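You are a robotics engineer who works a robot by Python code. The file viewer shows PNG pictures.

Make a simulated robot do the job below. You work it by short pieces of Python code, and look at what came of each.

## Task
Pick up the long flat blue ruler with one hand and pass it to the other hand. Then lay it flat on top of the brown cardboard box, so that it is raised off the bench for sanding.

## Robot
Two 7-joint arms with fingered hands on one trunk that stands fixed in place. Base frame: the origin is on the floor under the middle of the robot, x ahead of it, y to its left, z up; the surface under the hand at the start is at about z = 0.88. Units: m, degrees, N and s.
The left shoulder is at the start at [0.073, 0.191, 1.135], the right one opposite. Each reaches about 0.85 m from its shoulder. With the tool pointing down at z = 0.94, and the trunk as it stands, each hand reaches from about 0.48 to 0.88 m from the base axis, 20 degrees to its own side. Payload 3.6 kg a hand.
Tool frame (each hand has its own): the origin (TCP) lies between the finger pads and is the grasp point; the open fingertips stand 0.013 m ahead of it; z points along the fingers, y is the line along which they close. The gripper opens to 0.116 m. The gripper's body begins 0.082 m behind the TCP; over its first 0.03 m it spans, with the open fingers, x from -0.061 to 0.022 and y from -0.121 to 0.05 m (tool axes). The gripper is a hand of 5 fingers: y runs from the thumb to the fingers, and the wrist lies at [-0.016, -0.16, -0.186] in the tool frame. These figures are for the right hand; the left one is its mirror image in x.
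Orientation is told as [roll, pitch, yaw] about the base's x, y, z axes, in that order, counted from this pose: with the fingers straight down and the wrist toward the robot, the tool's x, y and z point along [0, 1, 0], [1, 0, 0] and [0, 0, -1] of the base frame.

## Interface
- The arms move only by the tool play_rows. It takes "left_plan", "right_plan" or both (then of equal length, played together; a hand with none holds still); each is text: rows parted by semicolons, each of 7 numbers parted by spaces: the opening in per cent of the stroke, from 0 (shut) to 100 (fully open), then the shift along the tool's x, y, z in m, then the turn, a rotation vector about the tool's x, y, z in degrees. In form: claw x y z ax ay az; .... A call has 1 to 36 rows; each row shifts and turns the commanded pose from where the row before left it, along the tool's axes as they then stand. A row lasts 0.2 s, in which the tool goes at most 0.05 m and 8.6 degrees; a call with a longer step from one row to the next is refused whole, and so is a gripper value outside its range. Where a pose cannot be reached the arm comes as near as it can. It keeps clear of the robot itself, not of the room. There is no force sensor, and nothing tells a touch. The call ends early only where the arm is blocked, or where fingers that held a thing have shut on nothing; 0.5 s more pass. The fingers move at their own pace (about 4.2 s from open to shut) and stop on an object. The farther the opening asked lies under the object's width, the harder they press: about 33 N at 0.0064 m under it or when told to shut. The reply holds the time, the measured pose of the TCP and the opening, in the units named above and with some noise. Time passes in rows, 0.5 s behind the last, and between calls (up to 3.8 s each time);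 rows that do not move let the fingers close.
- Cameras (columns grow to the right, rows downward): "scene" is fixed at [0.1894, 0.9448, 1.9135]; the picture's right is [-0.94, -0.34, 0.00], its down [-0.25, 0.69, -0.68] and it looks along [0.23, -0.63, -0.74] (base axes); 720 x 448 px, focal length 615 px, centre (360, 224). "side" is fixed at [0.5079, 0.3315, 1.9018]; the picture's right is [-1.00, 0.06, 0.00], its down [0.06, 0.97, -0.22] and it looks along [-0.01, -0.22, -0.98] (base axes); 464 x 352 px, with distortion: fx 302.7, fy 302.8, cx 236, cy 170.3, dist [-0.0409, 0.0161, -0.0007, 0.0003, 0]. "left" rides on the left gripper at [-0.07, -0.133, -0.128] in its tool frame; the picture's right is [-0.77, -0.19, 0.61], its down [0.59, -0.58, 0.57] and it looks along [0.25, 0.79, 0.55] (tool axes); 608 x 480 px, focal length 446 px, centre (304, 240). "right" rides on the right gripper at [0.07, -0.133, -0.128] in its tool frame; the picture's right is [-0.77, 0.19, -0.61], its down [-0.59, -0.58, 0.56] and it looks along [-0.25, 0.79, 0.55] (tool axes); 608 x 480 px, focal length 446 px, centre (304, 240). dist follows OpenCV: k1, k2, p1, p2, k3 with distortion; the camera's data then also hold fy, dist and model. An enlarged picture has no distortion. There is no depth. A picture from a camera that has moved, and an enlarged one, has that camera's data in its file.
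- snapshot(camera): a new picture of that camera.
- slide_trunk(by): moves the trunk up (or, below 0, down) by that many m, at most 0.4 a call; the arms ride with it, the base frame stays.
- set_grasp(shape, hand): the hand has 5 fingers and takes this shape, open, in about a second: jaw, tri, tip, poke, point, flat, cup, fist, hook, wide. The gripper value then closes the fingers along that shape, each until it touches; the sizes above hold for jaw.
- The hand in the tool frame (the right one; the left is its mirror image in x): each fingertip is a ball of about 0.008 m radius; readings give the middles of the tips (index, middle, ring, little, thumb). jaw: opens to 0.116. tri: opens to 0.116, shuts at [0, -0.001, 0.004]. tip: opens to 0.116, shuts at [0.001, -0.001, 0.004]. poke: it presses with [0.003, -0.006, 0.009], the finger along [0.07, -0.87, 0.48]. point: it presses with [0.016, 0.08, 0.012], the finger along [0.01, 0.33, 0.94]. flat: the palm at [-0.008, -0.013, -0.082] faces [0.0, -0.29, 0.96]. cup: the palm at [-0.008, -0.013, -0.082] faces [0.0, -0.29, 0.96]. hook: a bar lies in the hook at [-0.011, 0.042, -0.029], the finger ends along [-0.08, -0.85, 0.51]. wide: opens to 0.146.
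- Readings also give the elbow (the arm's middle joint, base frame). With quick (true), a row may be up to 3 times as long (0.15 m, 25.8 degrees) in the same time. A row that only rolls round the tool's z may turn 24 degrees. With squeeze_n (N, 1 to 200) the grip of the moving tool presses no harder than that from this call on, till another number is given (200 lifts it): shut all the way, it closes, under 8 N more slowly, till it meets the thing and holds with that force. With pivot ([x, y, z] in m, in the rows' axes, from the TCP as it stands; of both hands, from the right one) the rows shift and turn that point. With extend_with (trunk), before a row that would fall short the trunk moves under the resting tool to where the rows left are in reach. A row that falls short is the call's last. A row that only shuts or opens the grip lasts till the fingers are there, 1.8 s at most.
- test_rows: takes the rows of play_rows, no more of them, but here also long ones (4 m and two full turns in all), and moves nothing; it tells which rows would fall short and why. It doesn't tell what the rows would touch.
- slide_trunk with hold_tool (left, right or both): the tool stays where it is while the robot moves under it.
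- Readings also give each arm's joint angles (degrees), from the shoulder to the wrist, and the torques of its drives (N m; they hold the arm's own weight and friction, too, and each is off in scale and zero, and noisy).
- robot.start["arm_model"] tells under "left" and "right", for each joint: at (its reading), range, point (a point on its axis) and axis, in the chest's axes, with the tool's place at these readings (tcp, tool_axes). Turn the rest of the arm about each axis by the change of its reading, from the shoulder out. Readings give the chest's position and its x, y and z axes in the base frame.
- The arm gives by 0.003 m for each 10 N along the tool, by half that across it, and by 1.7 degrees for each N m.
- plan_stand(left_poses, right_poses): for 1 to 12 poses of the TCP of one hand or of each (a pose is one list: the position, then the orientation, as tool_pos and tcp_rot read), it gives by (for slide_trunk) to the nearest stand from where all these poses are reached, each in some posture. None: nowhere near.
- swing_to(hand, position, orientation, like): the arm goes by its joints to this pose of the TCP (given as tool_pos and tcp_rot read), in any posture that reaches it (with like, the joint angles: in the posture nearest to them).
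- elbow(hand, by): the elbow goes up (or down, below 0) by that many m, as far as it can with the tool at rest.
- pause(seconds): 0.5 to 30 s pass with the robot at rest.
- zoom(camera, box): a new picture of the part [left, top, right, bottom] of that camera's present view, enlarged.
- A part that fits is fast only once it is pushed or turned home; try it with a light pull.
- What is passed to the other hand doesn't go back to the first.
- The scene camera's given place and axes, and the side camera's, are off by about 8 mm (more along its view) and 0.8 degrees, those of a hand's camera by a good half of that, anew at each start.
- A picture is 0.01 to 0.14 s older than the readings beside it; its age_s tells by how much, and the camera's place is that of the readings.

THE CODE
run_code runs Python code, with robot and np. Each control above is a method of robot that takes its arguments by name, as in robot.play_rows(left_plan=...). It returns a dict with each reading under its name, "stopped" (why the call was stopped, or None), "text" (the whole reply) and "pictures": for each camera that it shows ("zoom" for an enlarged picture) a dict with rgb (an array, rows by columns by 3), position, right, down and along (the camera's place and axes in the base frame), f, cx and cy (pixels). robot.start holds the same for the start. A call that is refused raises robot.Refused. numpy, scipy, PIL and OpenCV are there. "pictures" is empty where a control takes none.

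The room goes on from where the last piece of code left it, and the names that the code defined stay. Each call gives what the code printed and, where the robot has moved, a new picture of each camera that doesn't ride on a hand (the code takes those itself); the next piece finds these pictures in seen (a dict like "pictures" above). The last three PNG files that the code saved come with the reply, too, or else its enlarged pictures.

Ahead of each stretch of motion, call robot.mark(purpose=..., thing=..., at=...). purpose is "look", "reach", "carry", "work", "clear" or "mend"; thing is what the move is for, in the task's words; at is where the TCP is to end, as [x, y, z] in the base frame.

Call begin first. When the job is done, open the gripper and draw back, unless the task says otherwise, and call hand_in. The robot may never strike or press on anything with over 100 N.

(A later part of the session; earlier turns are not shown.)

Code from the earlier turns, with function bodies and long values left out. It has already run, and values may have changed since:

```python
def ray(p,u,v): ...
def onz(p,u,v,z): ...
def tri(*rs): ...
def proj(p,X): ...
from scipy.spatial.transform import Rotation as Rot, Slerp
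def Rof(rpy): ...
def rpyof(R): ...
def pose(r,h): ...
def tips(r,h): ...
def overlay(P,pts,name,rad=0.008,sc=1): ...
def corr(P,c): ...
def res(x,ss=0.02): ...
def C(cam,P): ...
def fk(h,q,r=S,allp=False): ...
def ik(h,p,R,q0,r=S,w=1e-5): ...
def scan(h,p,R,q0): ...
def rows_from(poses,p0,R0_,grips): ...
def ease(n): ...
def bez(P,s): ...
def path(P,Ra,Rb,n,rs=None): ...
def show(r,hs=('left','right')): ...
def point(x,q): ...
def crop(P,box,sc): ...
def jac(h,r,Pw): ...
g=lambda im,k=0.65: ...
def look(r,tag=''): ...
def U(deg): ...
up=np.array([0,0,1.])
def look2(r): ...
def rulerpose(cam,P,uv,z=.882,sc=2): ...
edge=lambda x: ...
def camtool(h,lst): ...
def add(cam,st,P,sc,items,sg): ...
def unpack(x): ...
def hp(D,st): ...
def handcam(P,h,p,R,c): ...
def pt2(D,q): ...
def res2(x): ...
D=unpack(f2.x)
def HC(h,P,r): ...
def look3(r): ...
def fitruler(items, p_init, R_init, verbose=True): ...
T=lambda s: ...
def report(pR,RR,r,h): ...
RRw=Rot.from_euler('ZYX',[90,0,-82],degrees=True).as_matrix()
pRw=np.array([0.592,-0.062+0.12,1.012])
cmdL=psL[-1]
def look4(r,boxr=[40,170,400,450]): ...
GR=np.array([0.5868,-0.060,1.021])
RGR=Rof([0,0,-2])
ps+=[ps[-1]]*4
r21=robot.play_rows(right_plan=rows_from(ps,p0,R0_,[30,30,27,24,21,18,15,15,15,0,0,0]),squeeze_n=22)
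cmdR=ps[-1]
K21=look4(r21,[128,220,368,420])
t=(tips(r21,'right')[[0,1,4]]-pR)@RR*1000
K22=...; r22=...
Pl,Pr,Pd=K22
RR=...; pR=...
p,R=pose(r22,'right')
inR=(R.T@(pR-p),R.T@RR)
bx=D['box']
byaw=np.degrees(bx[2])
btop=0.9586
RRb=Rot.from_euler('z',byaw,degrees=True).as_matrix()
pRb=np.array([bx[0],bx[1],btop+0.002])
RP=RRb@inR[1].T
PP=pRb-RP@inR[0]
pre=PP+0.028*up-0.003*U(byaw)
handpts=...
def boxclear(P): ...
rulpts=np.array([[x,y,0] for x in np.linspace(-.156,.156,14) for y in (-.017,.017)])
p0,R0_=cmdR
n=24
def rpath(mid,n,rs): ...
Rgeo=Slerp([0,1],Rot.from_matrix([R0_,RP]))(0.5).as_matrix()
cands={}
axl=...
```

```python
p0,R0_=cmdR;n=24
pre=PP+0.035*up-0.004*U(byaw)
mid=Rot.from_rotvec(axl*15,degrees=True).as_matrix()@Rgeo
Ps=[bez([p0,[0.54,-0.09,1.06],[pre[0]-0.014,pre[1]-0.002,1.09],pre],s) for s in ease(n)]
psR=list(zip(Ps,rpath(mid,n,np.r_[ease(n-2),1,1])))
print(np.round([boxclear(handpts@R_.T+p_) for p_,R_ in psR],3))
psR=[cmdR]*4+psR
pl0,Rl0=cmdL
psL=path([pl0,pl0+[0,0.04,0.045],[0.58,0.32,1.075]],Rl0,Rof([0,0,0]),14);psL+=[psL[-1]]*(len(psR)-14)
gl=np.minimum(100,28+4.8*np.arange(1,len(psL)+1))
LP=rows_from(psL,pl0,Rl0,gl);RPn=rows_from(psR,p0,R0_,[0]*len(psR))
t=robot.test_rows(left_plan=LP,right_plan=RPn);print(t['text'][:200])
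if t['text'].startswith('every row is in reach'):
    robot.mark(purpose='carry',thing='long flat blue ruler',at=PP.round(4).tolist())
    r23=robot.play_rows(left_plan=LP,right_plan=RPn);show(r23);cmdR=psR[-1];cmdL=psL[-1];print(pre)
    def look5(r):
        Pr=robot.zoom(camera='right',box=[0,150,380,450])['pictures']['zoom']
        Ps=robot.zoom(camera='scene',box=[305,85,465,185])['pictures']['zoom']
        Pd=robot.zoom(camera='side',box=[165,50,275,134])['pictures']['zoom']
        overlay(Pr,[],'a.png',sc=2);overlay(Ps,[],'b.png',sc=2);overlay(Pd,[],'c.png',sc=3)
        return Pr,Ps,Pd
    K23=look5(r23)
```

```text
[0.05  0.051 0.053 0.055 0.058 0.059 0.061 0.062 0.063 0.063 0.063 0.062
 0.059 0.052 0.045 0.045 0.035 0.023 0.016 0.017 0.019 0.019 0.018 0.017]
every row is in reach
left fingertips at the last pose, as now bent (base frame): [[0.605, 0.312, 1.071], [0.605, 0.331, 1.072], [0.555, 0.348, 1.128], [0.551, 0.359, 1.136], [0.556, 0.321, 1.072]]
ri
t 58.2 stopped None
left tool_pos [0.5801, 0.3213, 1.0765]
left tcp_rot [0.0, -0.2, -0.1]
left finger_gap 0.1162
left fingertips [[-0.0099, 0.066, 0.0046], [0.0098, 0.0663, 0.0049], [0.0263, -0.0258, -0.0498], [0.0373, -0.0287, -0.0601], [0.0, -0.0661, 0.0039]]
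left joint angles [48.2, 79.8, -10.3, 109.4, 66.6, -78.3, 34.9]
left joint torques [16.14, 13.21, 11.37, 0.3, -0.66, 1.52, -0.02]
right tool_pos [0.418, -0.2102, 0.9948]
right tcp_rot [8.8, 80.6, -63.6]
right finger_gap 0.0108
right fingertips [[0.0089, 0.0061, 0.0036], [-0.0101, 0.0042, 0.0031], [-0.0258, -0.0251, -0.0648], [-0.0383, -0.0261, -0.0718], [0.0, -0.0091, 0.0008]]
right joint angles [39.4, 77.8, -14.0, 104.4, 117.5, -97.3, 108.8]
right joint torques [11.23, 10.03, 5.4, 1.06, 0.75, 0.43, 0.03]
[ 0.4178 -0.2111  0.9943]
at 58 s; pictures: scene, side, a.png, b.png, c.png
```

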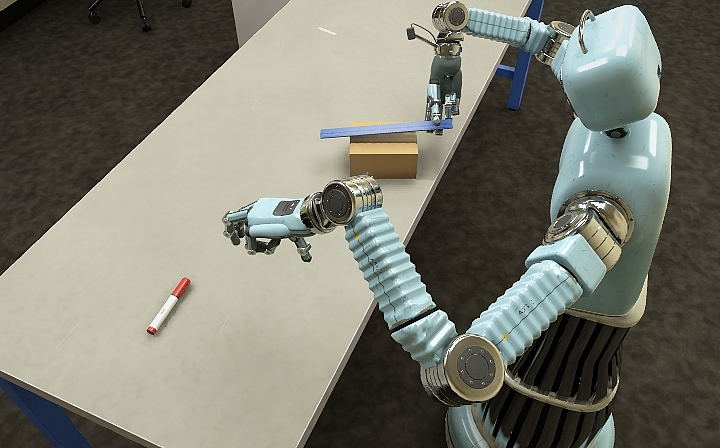

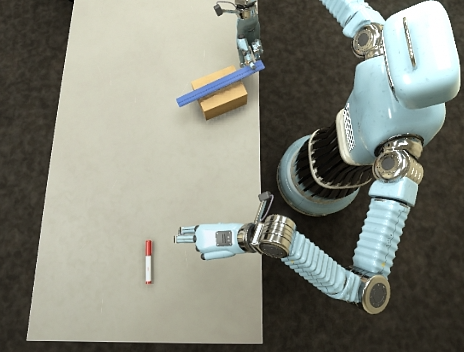

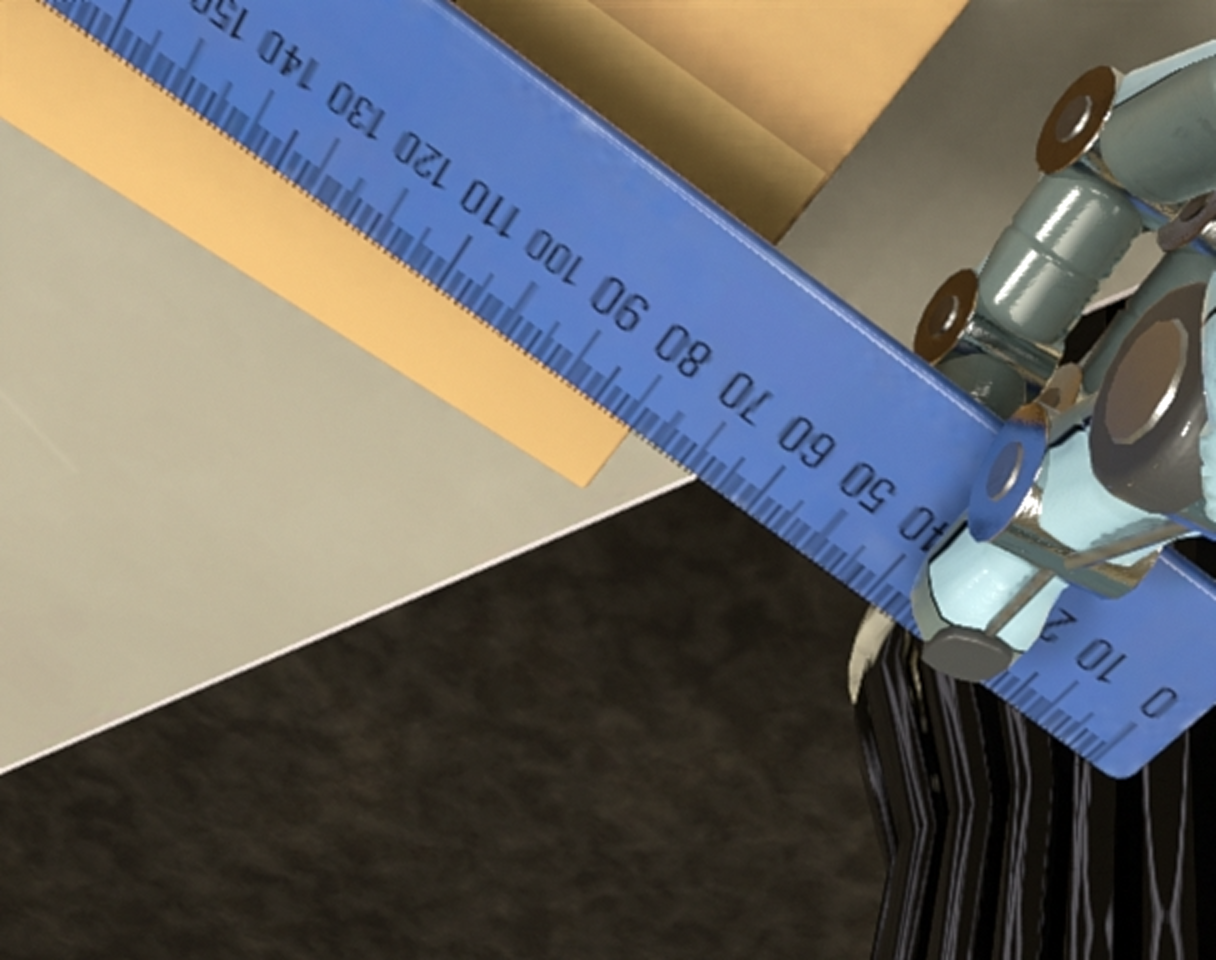

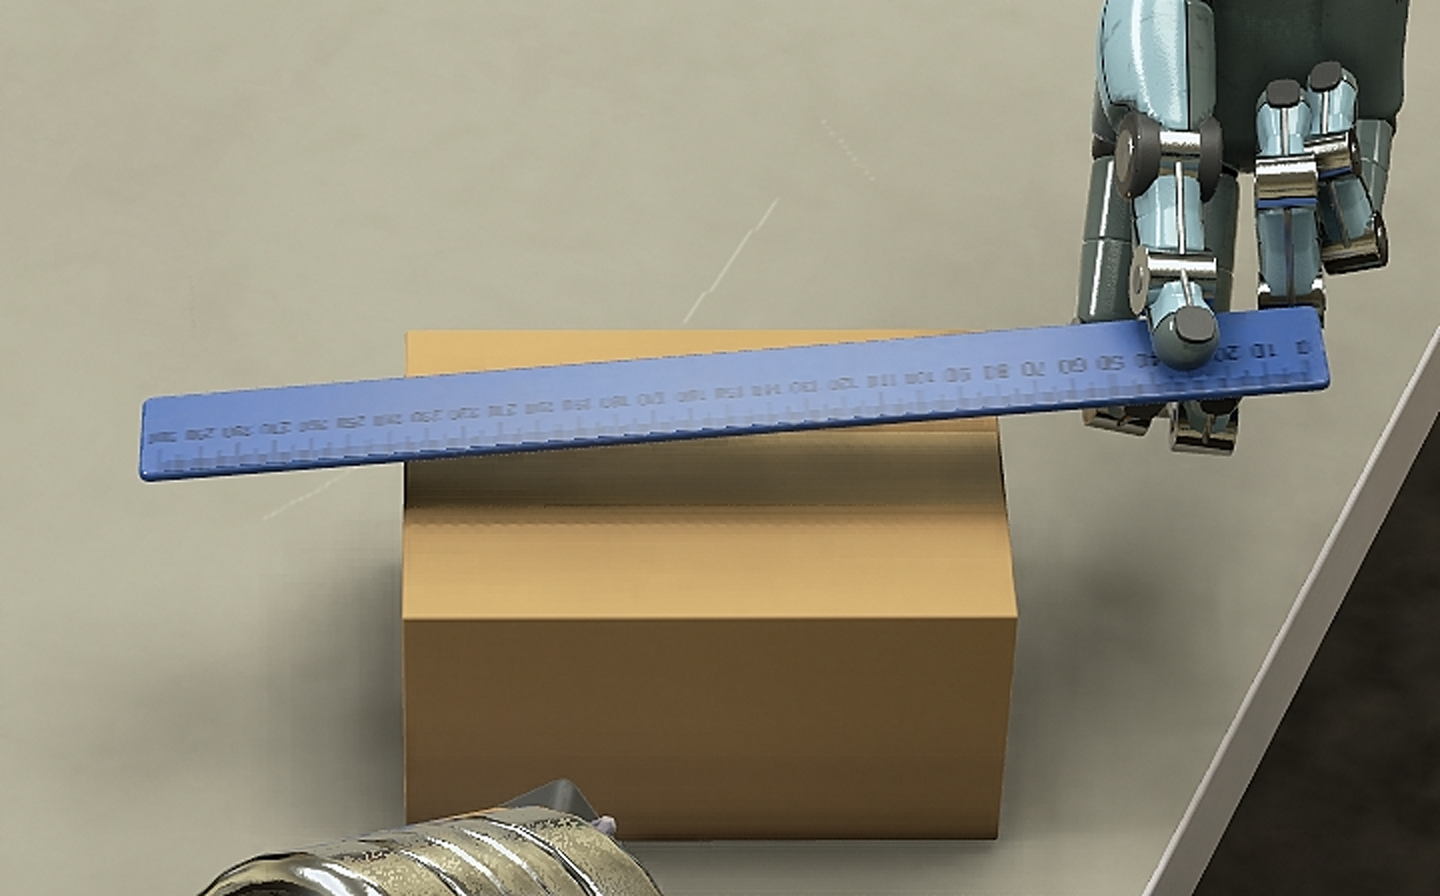

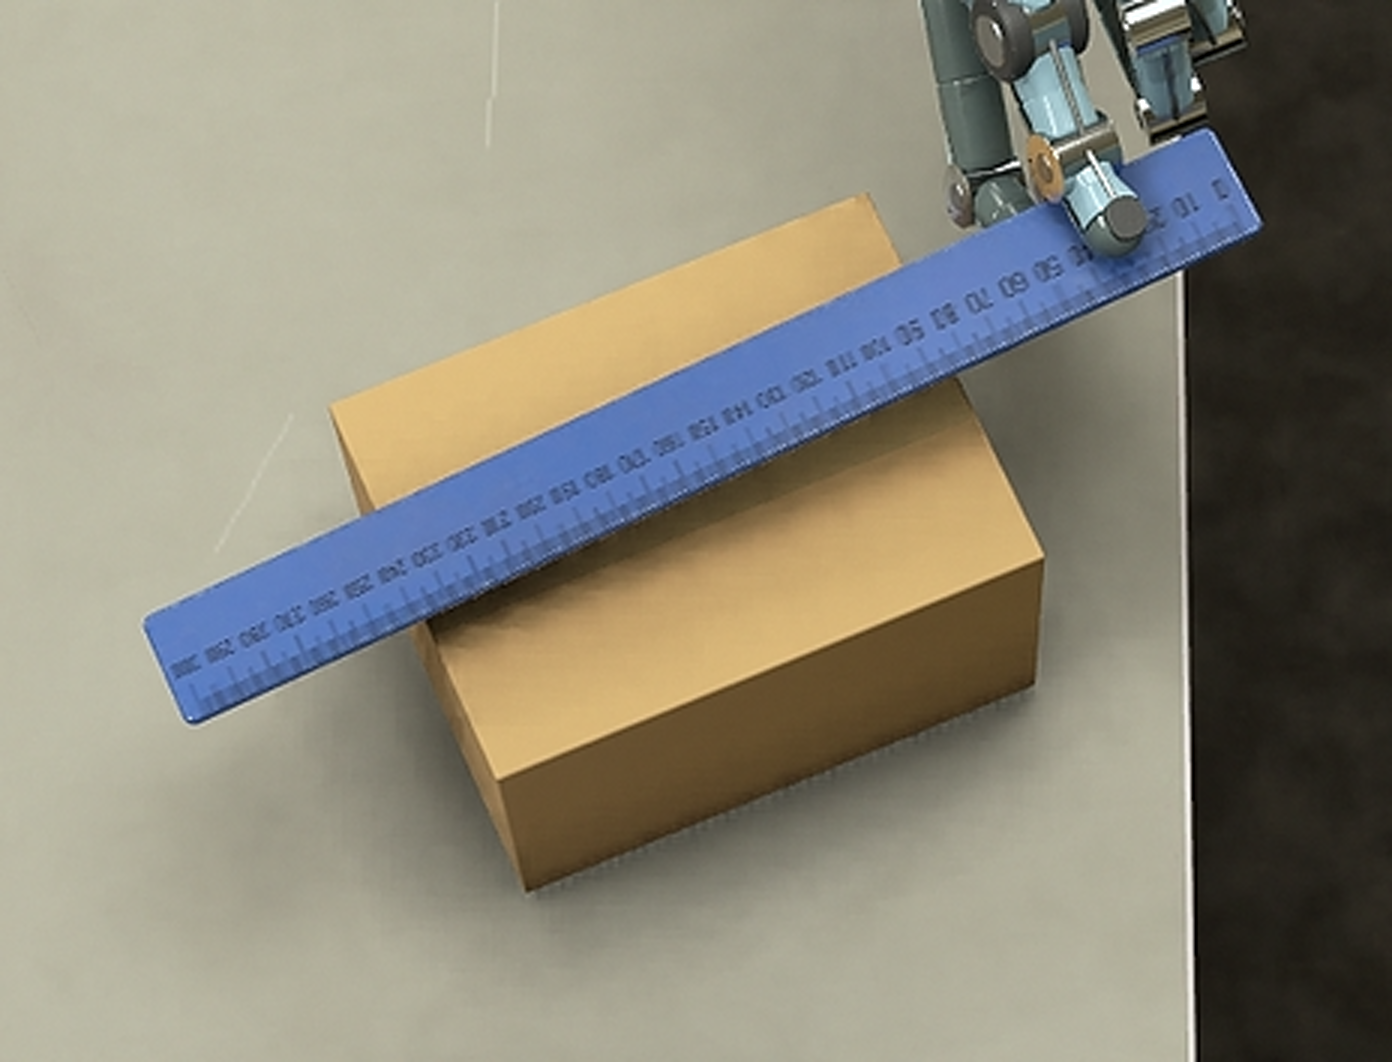

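```python
Pr,Ps_,Pd=K23
cA=lambda s,n:(s,n,-0.002)
pR,RR=fitruler([(HC('right',Pr,r23),2,1.5,[(T(0),1134,724),(T(50),843,512),(T(100),534,284),(T(150),202,39),((None,0.0235,-0.003),447,0),((None,0.0235,-0.003),1005,420),((0,-0.0095,-0.0005),1093,762),((150,-0.0095,-0.0005),166,93)]),
 (C('scene',Ps_),2,1.,[(cA(306,0.0235),142,398),(cA(306,-0.0105),138,481),(cA(-6,0.0235),1319,307),(cA(-6,-0.0105),1332,389)]),
 (C('side',Pd),3,1.,[(cA(306,0.0235),140,618),(cA(306,-0.0105),190,727),(cA(-6,0.0235),1211,123),(cA(-6,-0.0105),1267,230)])],pRb+0.03*up,RRb)
report(pR,RR,r23,'right')
for q,uv in [(('b',-1,1,1),[(585,488),(1017,617),(1044,554)])]:
    print(pt2(D,q),tri(ray(HC('right',Pr,r23),uv[0][0]/2,uv[0][1]/2),ray(C('scene',Ps_),uv[1][0]/2,uv[1][1]/2),ray(C('side',Pd),uv[2][0]/3,uv[2][1]/3)))
p,R=cmdR;inR=(R.T@(pR-p),R.T@RR);print(inR)
RP=RRb@inR[1].T;PP=pRb-RP@inR[0];print(PP,Rot.from_matrix(R.T@RP).as_rotvec(degrees=True),boxclear(handpts@RP.T+PP),(handpts@RP.T+PP)[:,2].min())
```

```text
res [ 0.8  1.3  1.2  0.7  1.   0.5  1.1  0.7  0.1  1.3  0.   0.5  4.6  1.3
 -2.2 -0.1 -2.6 -2.  -3.3  0.2 -2.5 -1.5 -1.1  1.6 -2.   1.2 -0.3  1.4
 -0.5  0.4] sd [0.0001 0.0002 0.0002 0.0139 0.0019 0.0018]
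centre [ 0.5279 -0.1659  0.9864] ZYX [20.8126  5.0543  1.711 ]
tips: s, from ticked edge, normal
 [[41.  17.6 -7.6]
 [21.9 16.7 -7.8]
 [30.4 16.9  6.8]]
[ 0.437  -0.1377  0.9586] (array([ 0.4377, -0.1367,  0.96  ]), [0.0008, 0.0009, 0.0007])
(array([0.1183, 0.0095, 0.0121]), array([[ 0.9914, -0.0573,  0.1179],
       [ 0.1049, -0.1922, -0.9757],
       [ 0.0786,  0.9797, -0.1845]]))
[ 0.4218 -0.2099  0.9581] [-1.4408  1.3143 -4.9944] 0.010145720314139947 0.8992527984220438
at 58 s; pictures: none, as the robot has not moved
```

```python
RRt=Rot.from_euler('ZYX',[byaw,0.7,0],degrees=True).as_matrix();pRt=np.array([bx[0],bx[1],0.9618])-0.002*U(byaw)
RP=RRt@inR[1].T;PP=pRt-RP@inR[0];p0,R0_=cmdR
ps=path([p0,PP+0.012*up,PP],R0_,RP,9,rs=np.r_[ease(6),1,1,1])
robot.mark(purpose='carry',thing='long flat blue ruler',at=PP.round(4).tolist())
r24=robot.play_rows(right_plan=rows_from(ps,p0,R0_,[0]*9));show(r24,['right']);cmdR=ps[-1];print(PP)
K24=look5(r24)
```

```text
t 60.3 stopped None
right tool_pos [0.4218, -0.21, 0.9608]
right tcp_rot [29.8, 77.9, -43.8]
right finger_gap 0.0116
right fingertips [[0.0073, 0.0062, 0.0034], [-0.0101, 0.0042, 0.0031], [-0.0258, -0.0251, -0.0648], [-0.0383, -0.0261, -0.0718], [0.0, -0.0091, 0.0008]]
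right joint angles [32.1, 77.8, -12.0, 107.9, 112.8, -90.0, 105.0]
right joint torques [10.45, 10.81, 5.62, 1.38, 0.86, 0.6, 0.1]
[ 0.4199 -0.2106  0.9608]
at 60 s; pictures: scene, side, a.png, b.png, c.png
```

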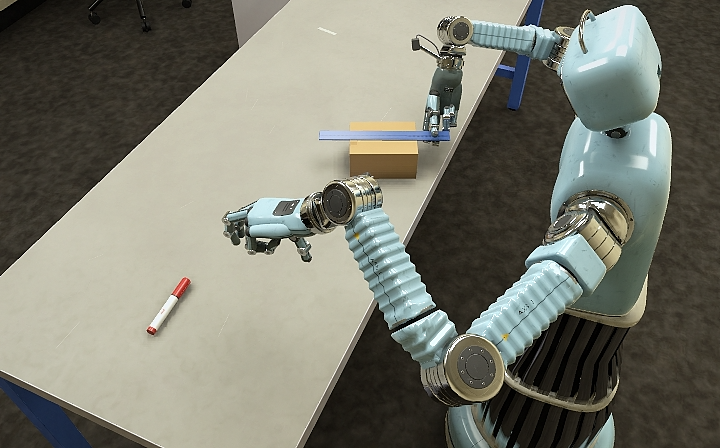

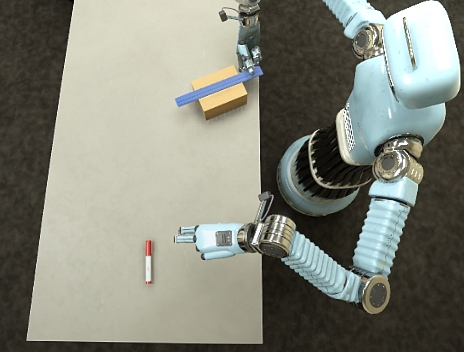

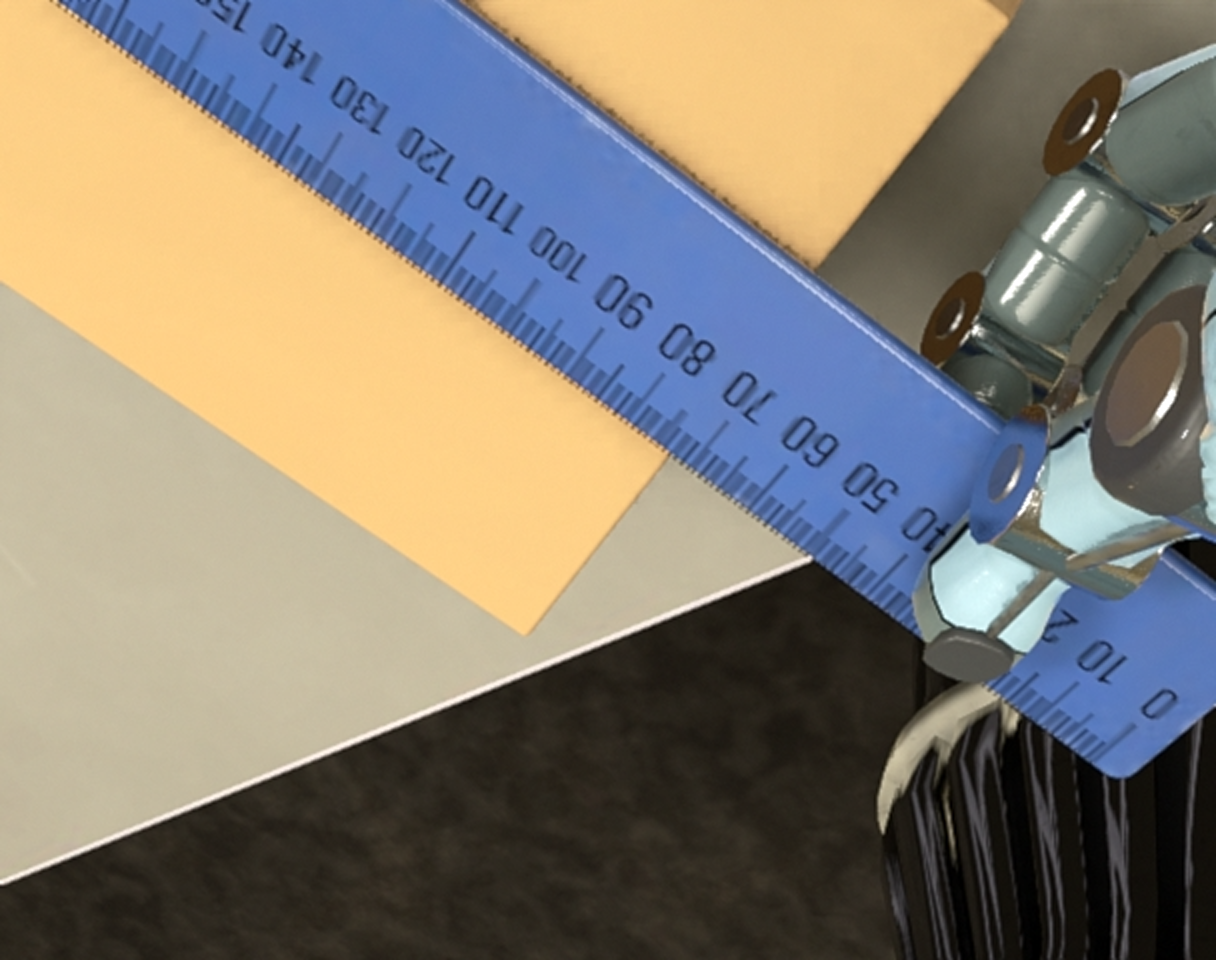

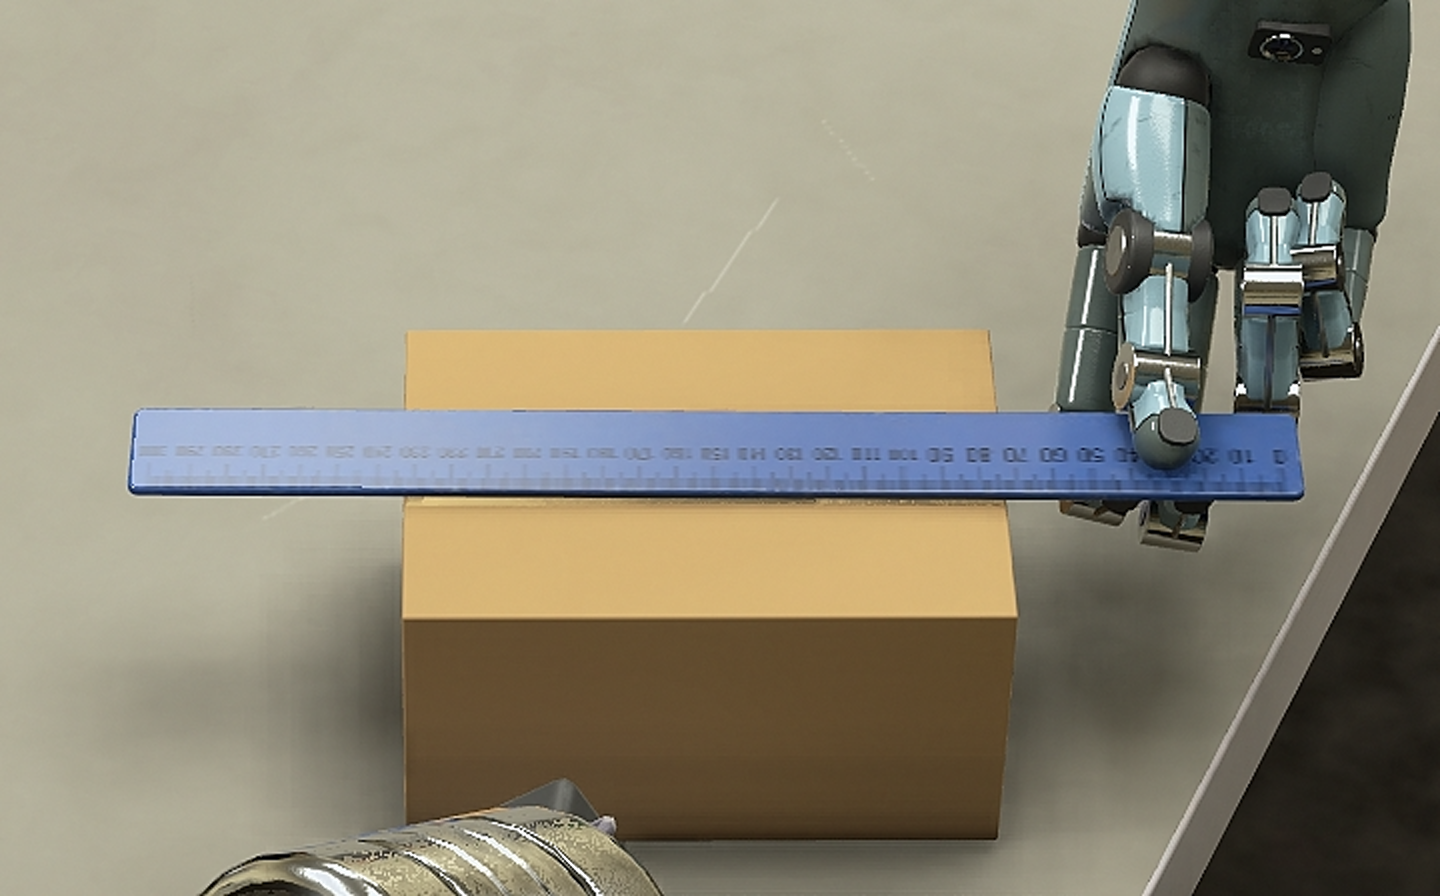

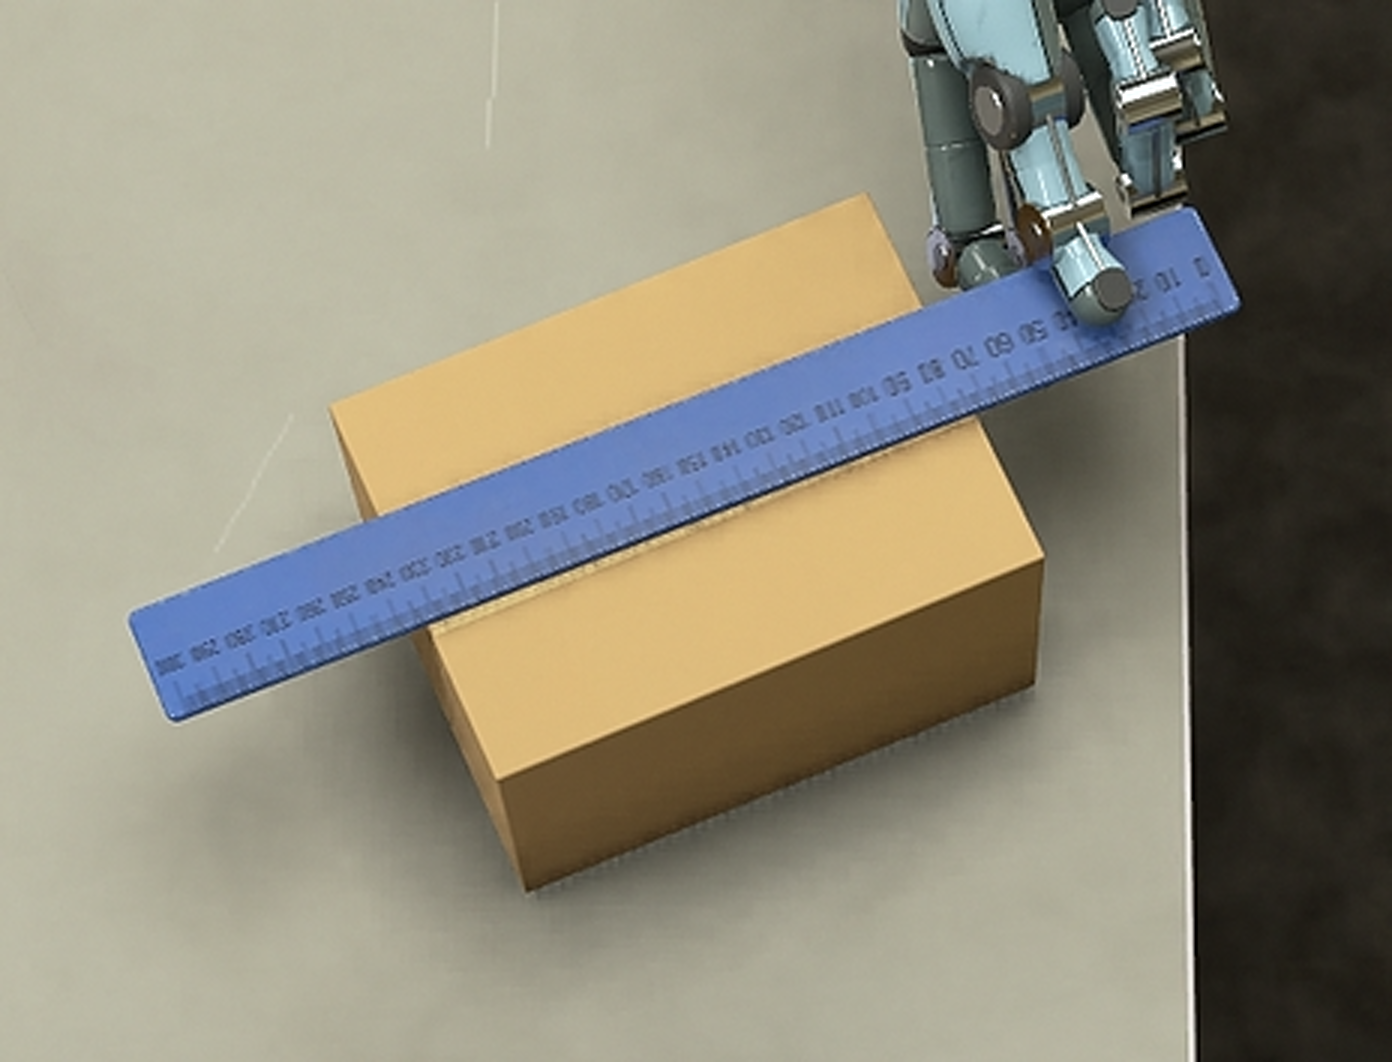

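```python
p0,R0_=cmdR
pa=p0-0.001*up-0.001*U(byaw)
out=U(byaw-90);back=-U(byaw)
pe=pa+0.09*out+0.03*back+0.09*up
ps=[(pa,R0_)]*3+path([pa,pa+0.05*out+0.015*back,pa+0.085*out+0.028*back,pe],R0_,R0_,14)
gr=[0,17,17]
for p_,R_ in ps[3:]: gr.append(17 if p_[2]-pa[2]<0.008 else min(100,gr[-1]+12))
gr[-1]=100
ps+=[ps[-1]];gr+=[100]
print(np.round([[(p_-pa)@out,p_[2]-pa[2],g_] for (p_,R_),g_ in zip(ps,gr)],3))
plan=rows_from(ps,p0,R0_,gr);t=robot.test_rows(right_plan=plan);print(t['text'][:200])
if t['text'].startswith('every row is in reach'):
    robot.mark(purpose='clear',thing='long flat blue ruler',at=pe.round(4).tolist())
    r25=robot.play_rows(right_plan=plan);show(r25,['right']);cmdR=ps[-1]
    K25=look5(r25)
```

```text
[[  0.      0.      0.   ]
 [  0.      0.     17.   ]
 [  0.      0.     17.   ]
 [  0.002   0.     17.   ]
 [  0.008   0.     17.   ]
 [  0.017   0.     17.   ]
 [  0.028   0.001  17.   ]
 [  0.04    0.002  17.   ]
 [  0.051   0.005  17.   ]
 [  0.062   0.011  29.   ]
 [  0.071   0.02   41.   ]
 [  0.078   0.032  53.   ]
 [  0.084   0.046  65.   ]
 [  0.087   0.062  77.   ]
 [  0.089   0.076  89.   ]
 [  0.09    0.086 100.   ]
 [  0.09    0.09  100.   ]
 [  0.09    0.09  100.   ]]
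every row is in reach
right fingertips at the last pose, as now bent (base frame): [[0.43, -0.301, 1.045], [0.412, -0.306, 1.045], [0.411, -0.371, 1.084], [0.401, -0.381, 1.085], [0.42, -0.303, 1.059]
t 65.0 stopped None
right tool_pos [0.4225, -0.3065, 1.0496]
right tcp_rot [30.1, 77.7, -43.6]
right finger_gap 0.1131
right fingertips [[0.008, 0.0653, 0.0048], [-0.0095, 0.0663, 0.0044], [-0.0253, -0.026, -0.0505], [-0.0356, -0.0292, -0.0596], [0.0003, -0.0646, 0.0043]]
right joint angles [36.6, 89.7, -9.2, 91.1, 124.5, -102.4, 92.3]
right joint torques [9.33, 12.29, 5.45, 0.37, 0.74, 0.23, 0.12]
at 65 s; pictures: scene, side, a.png, b.png, c.png
```

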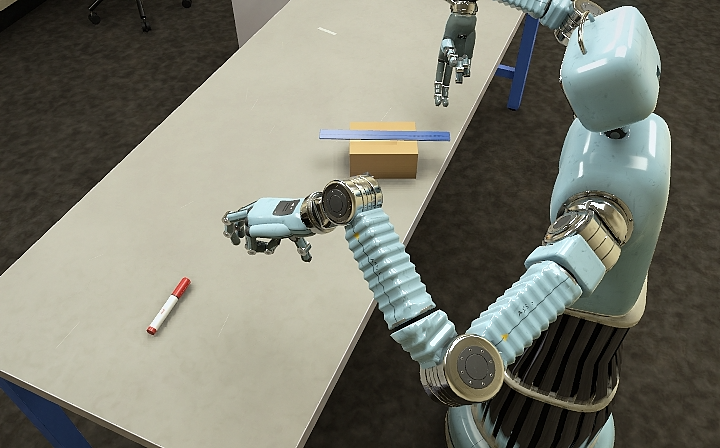

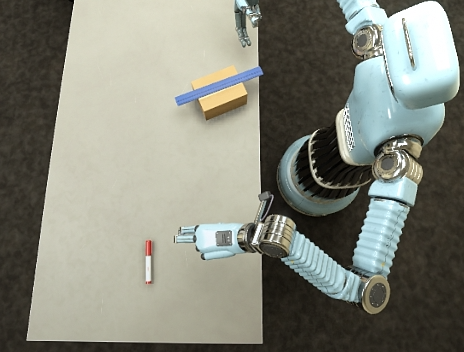

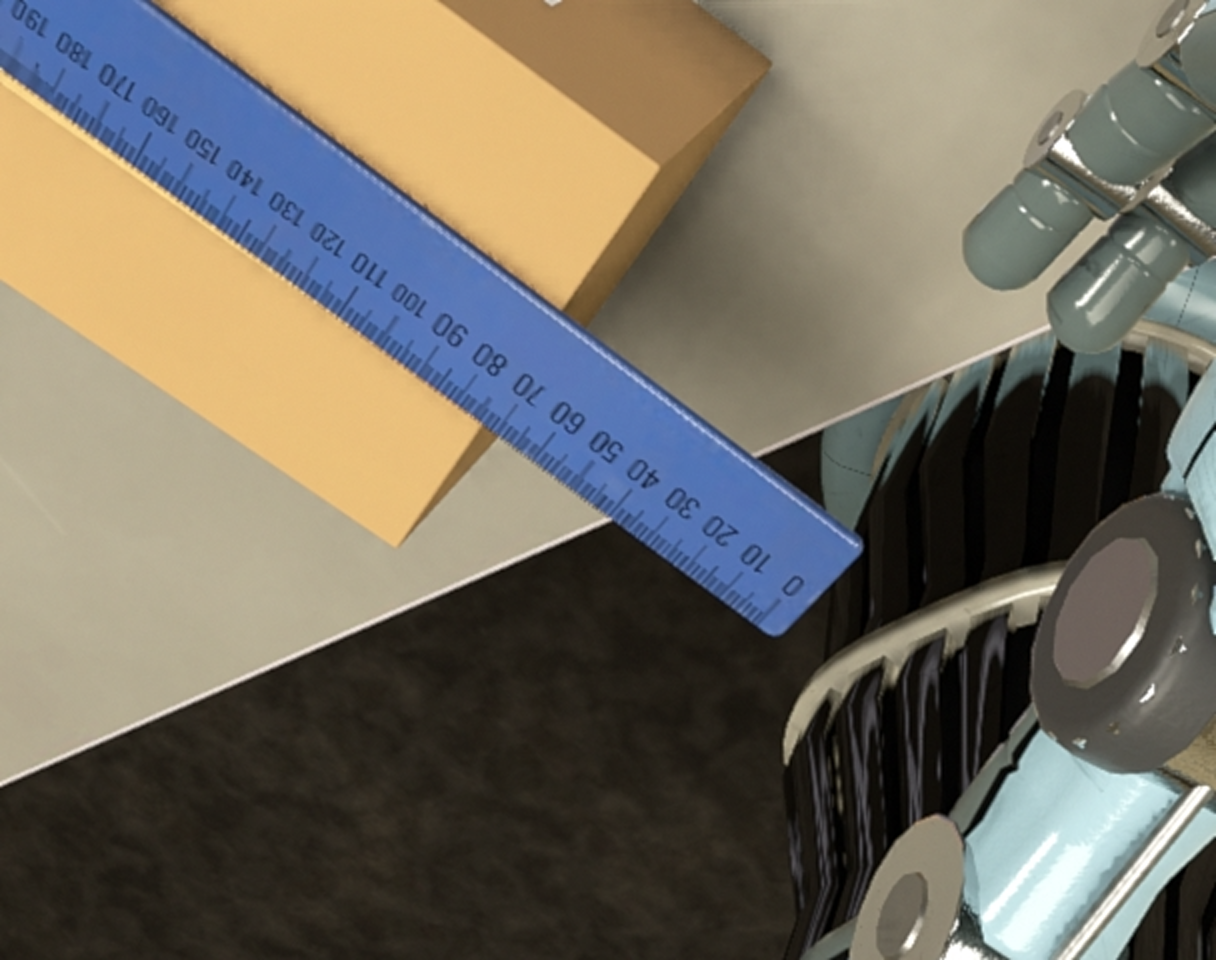

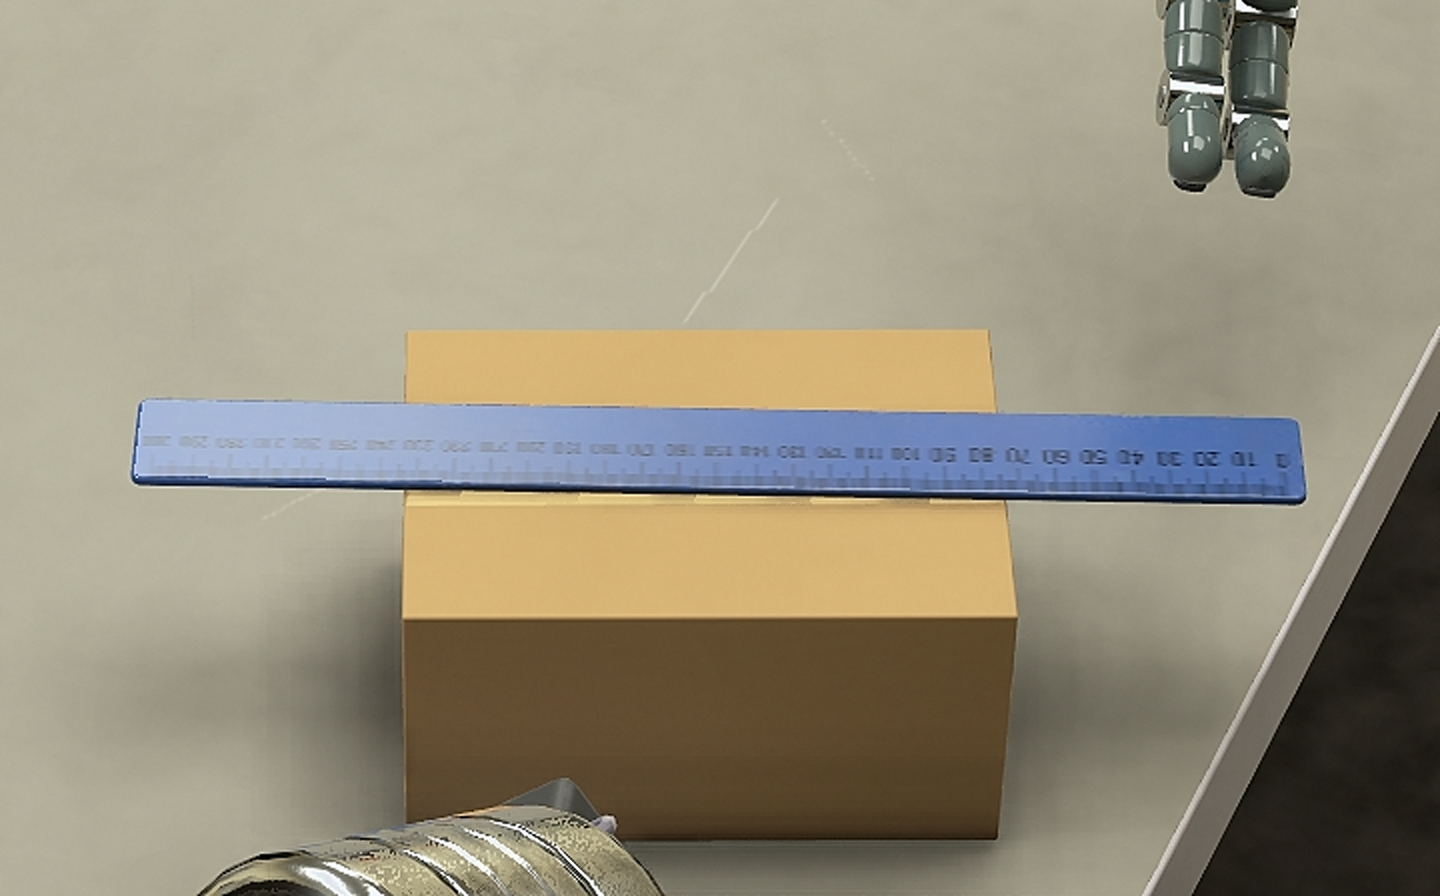

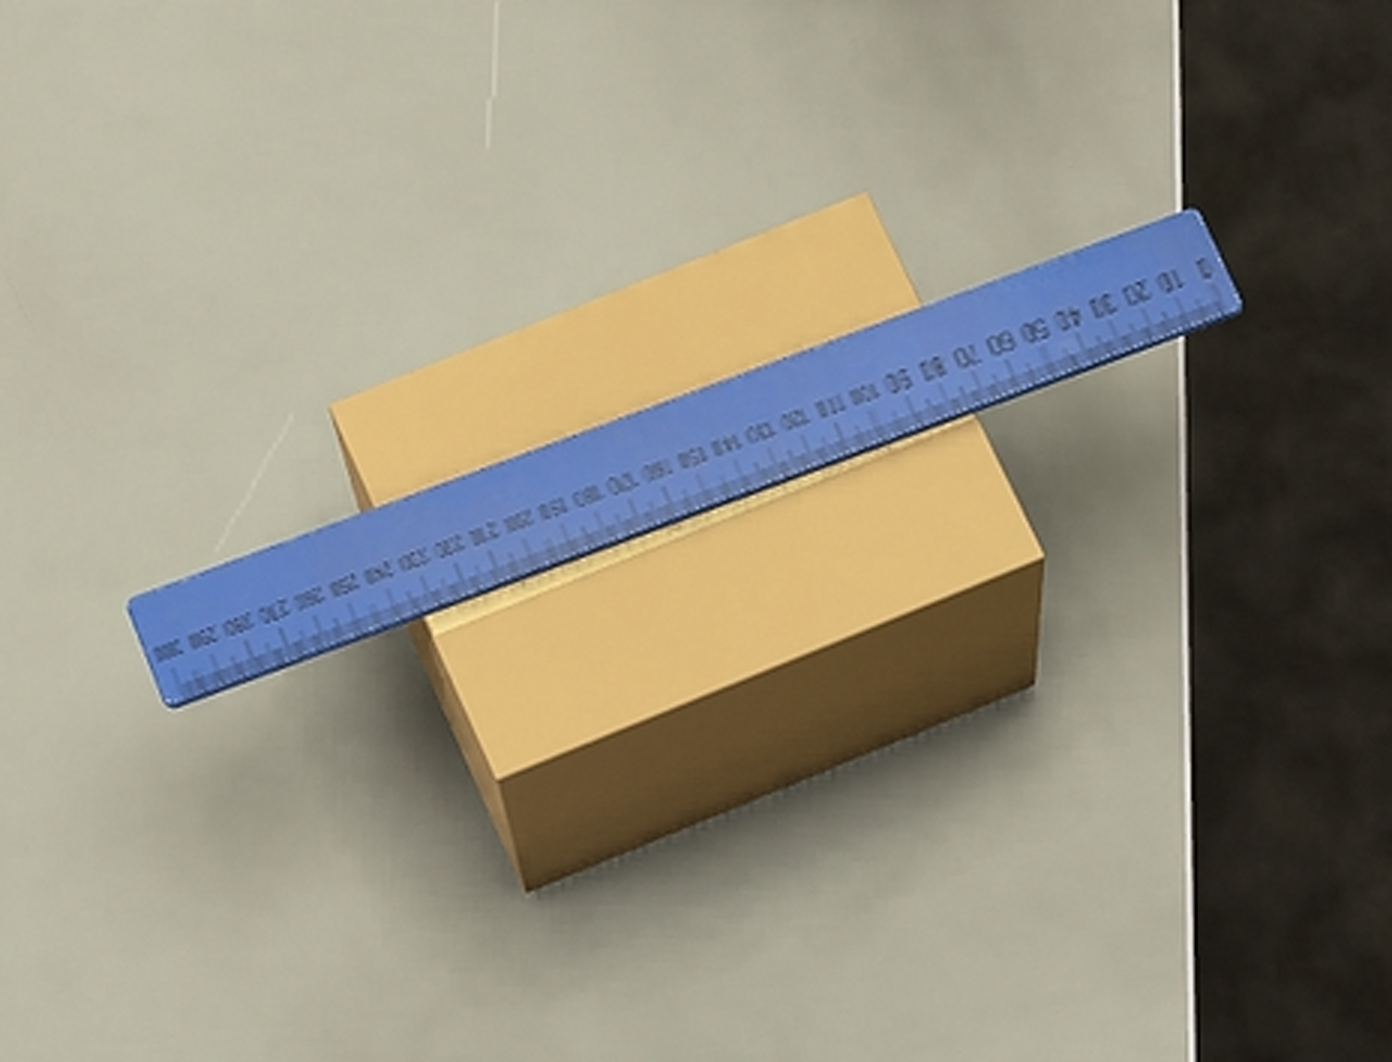

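Request:
hand_in()

```text
Handed in.
```

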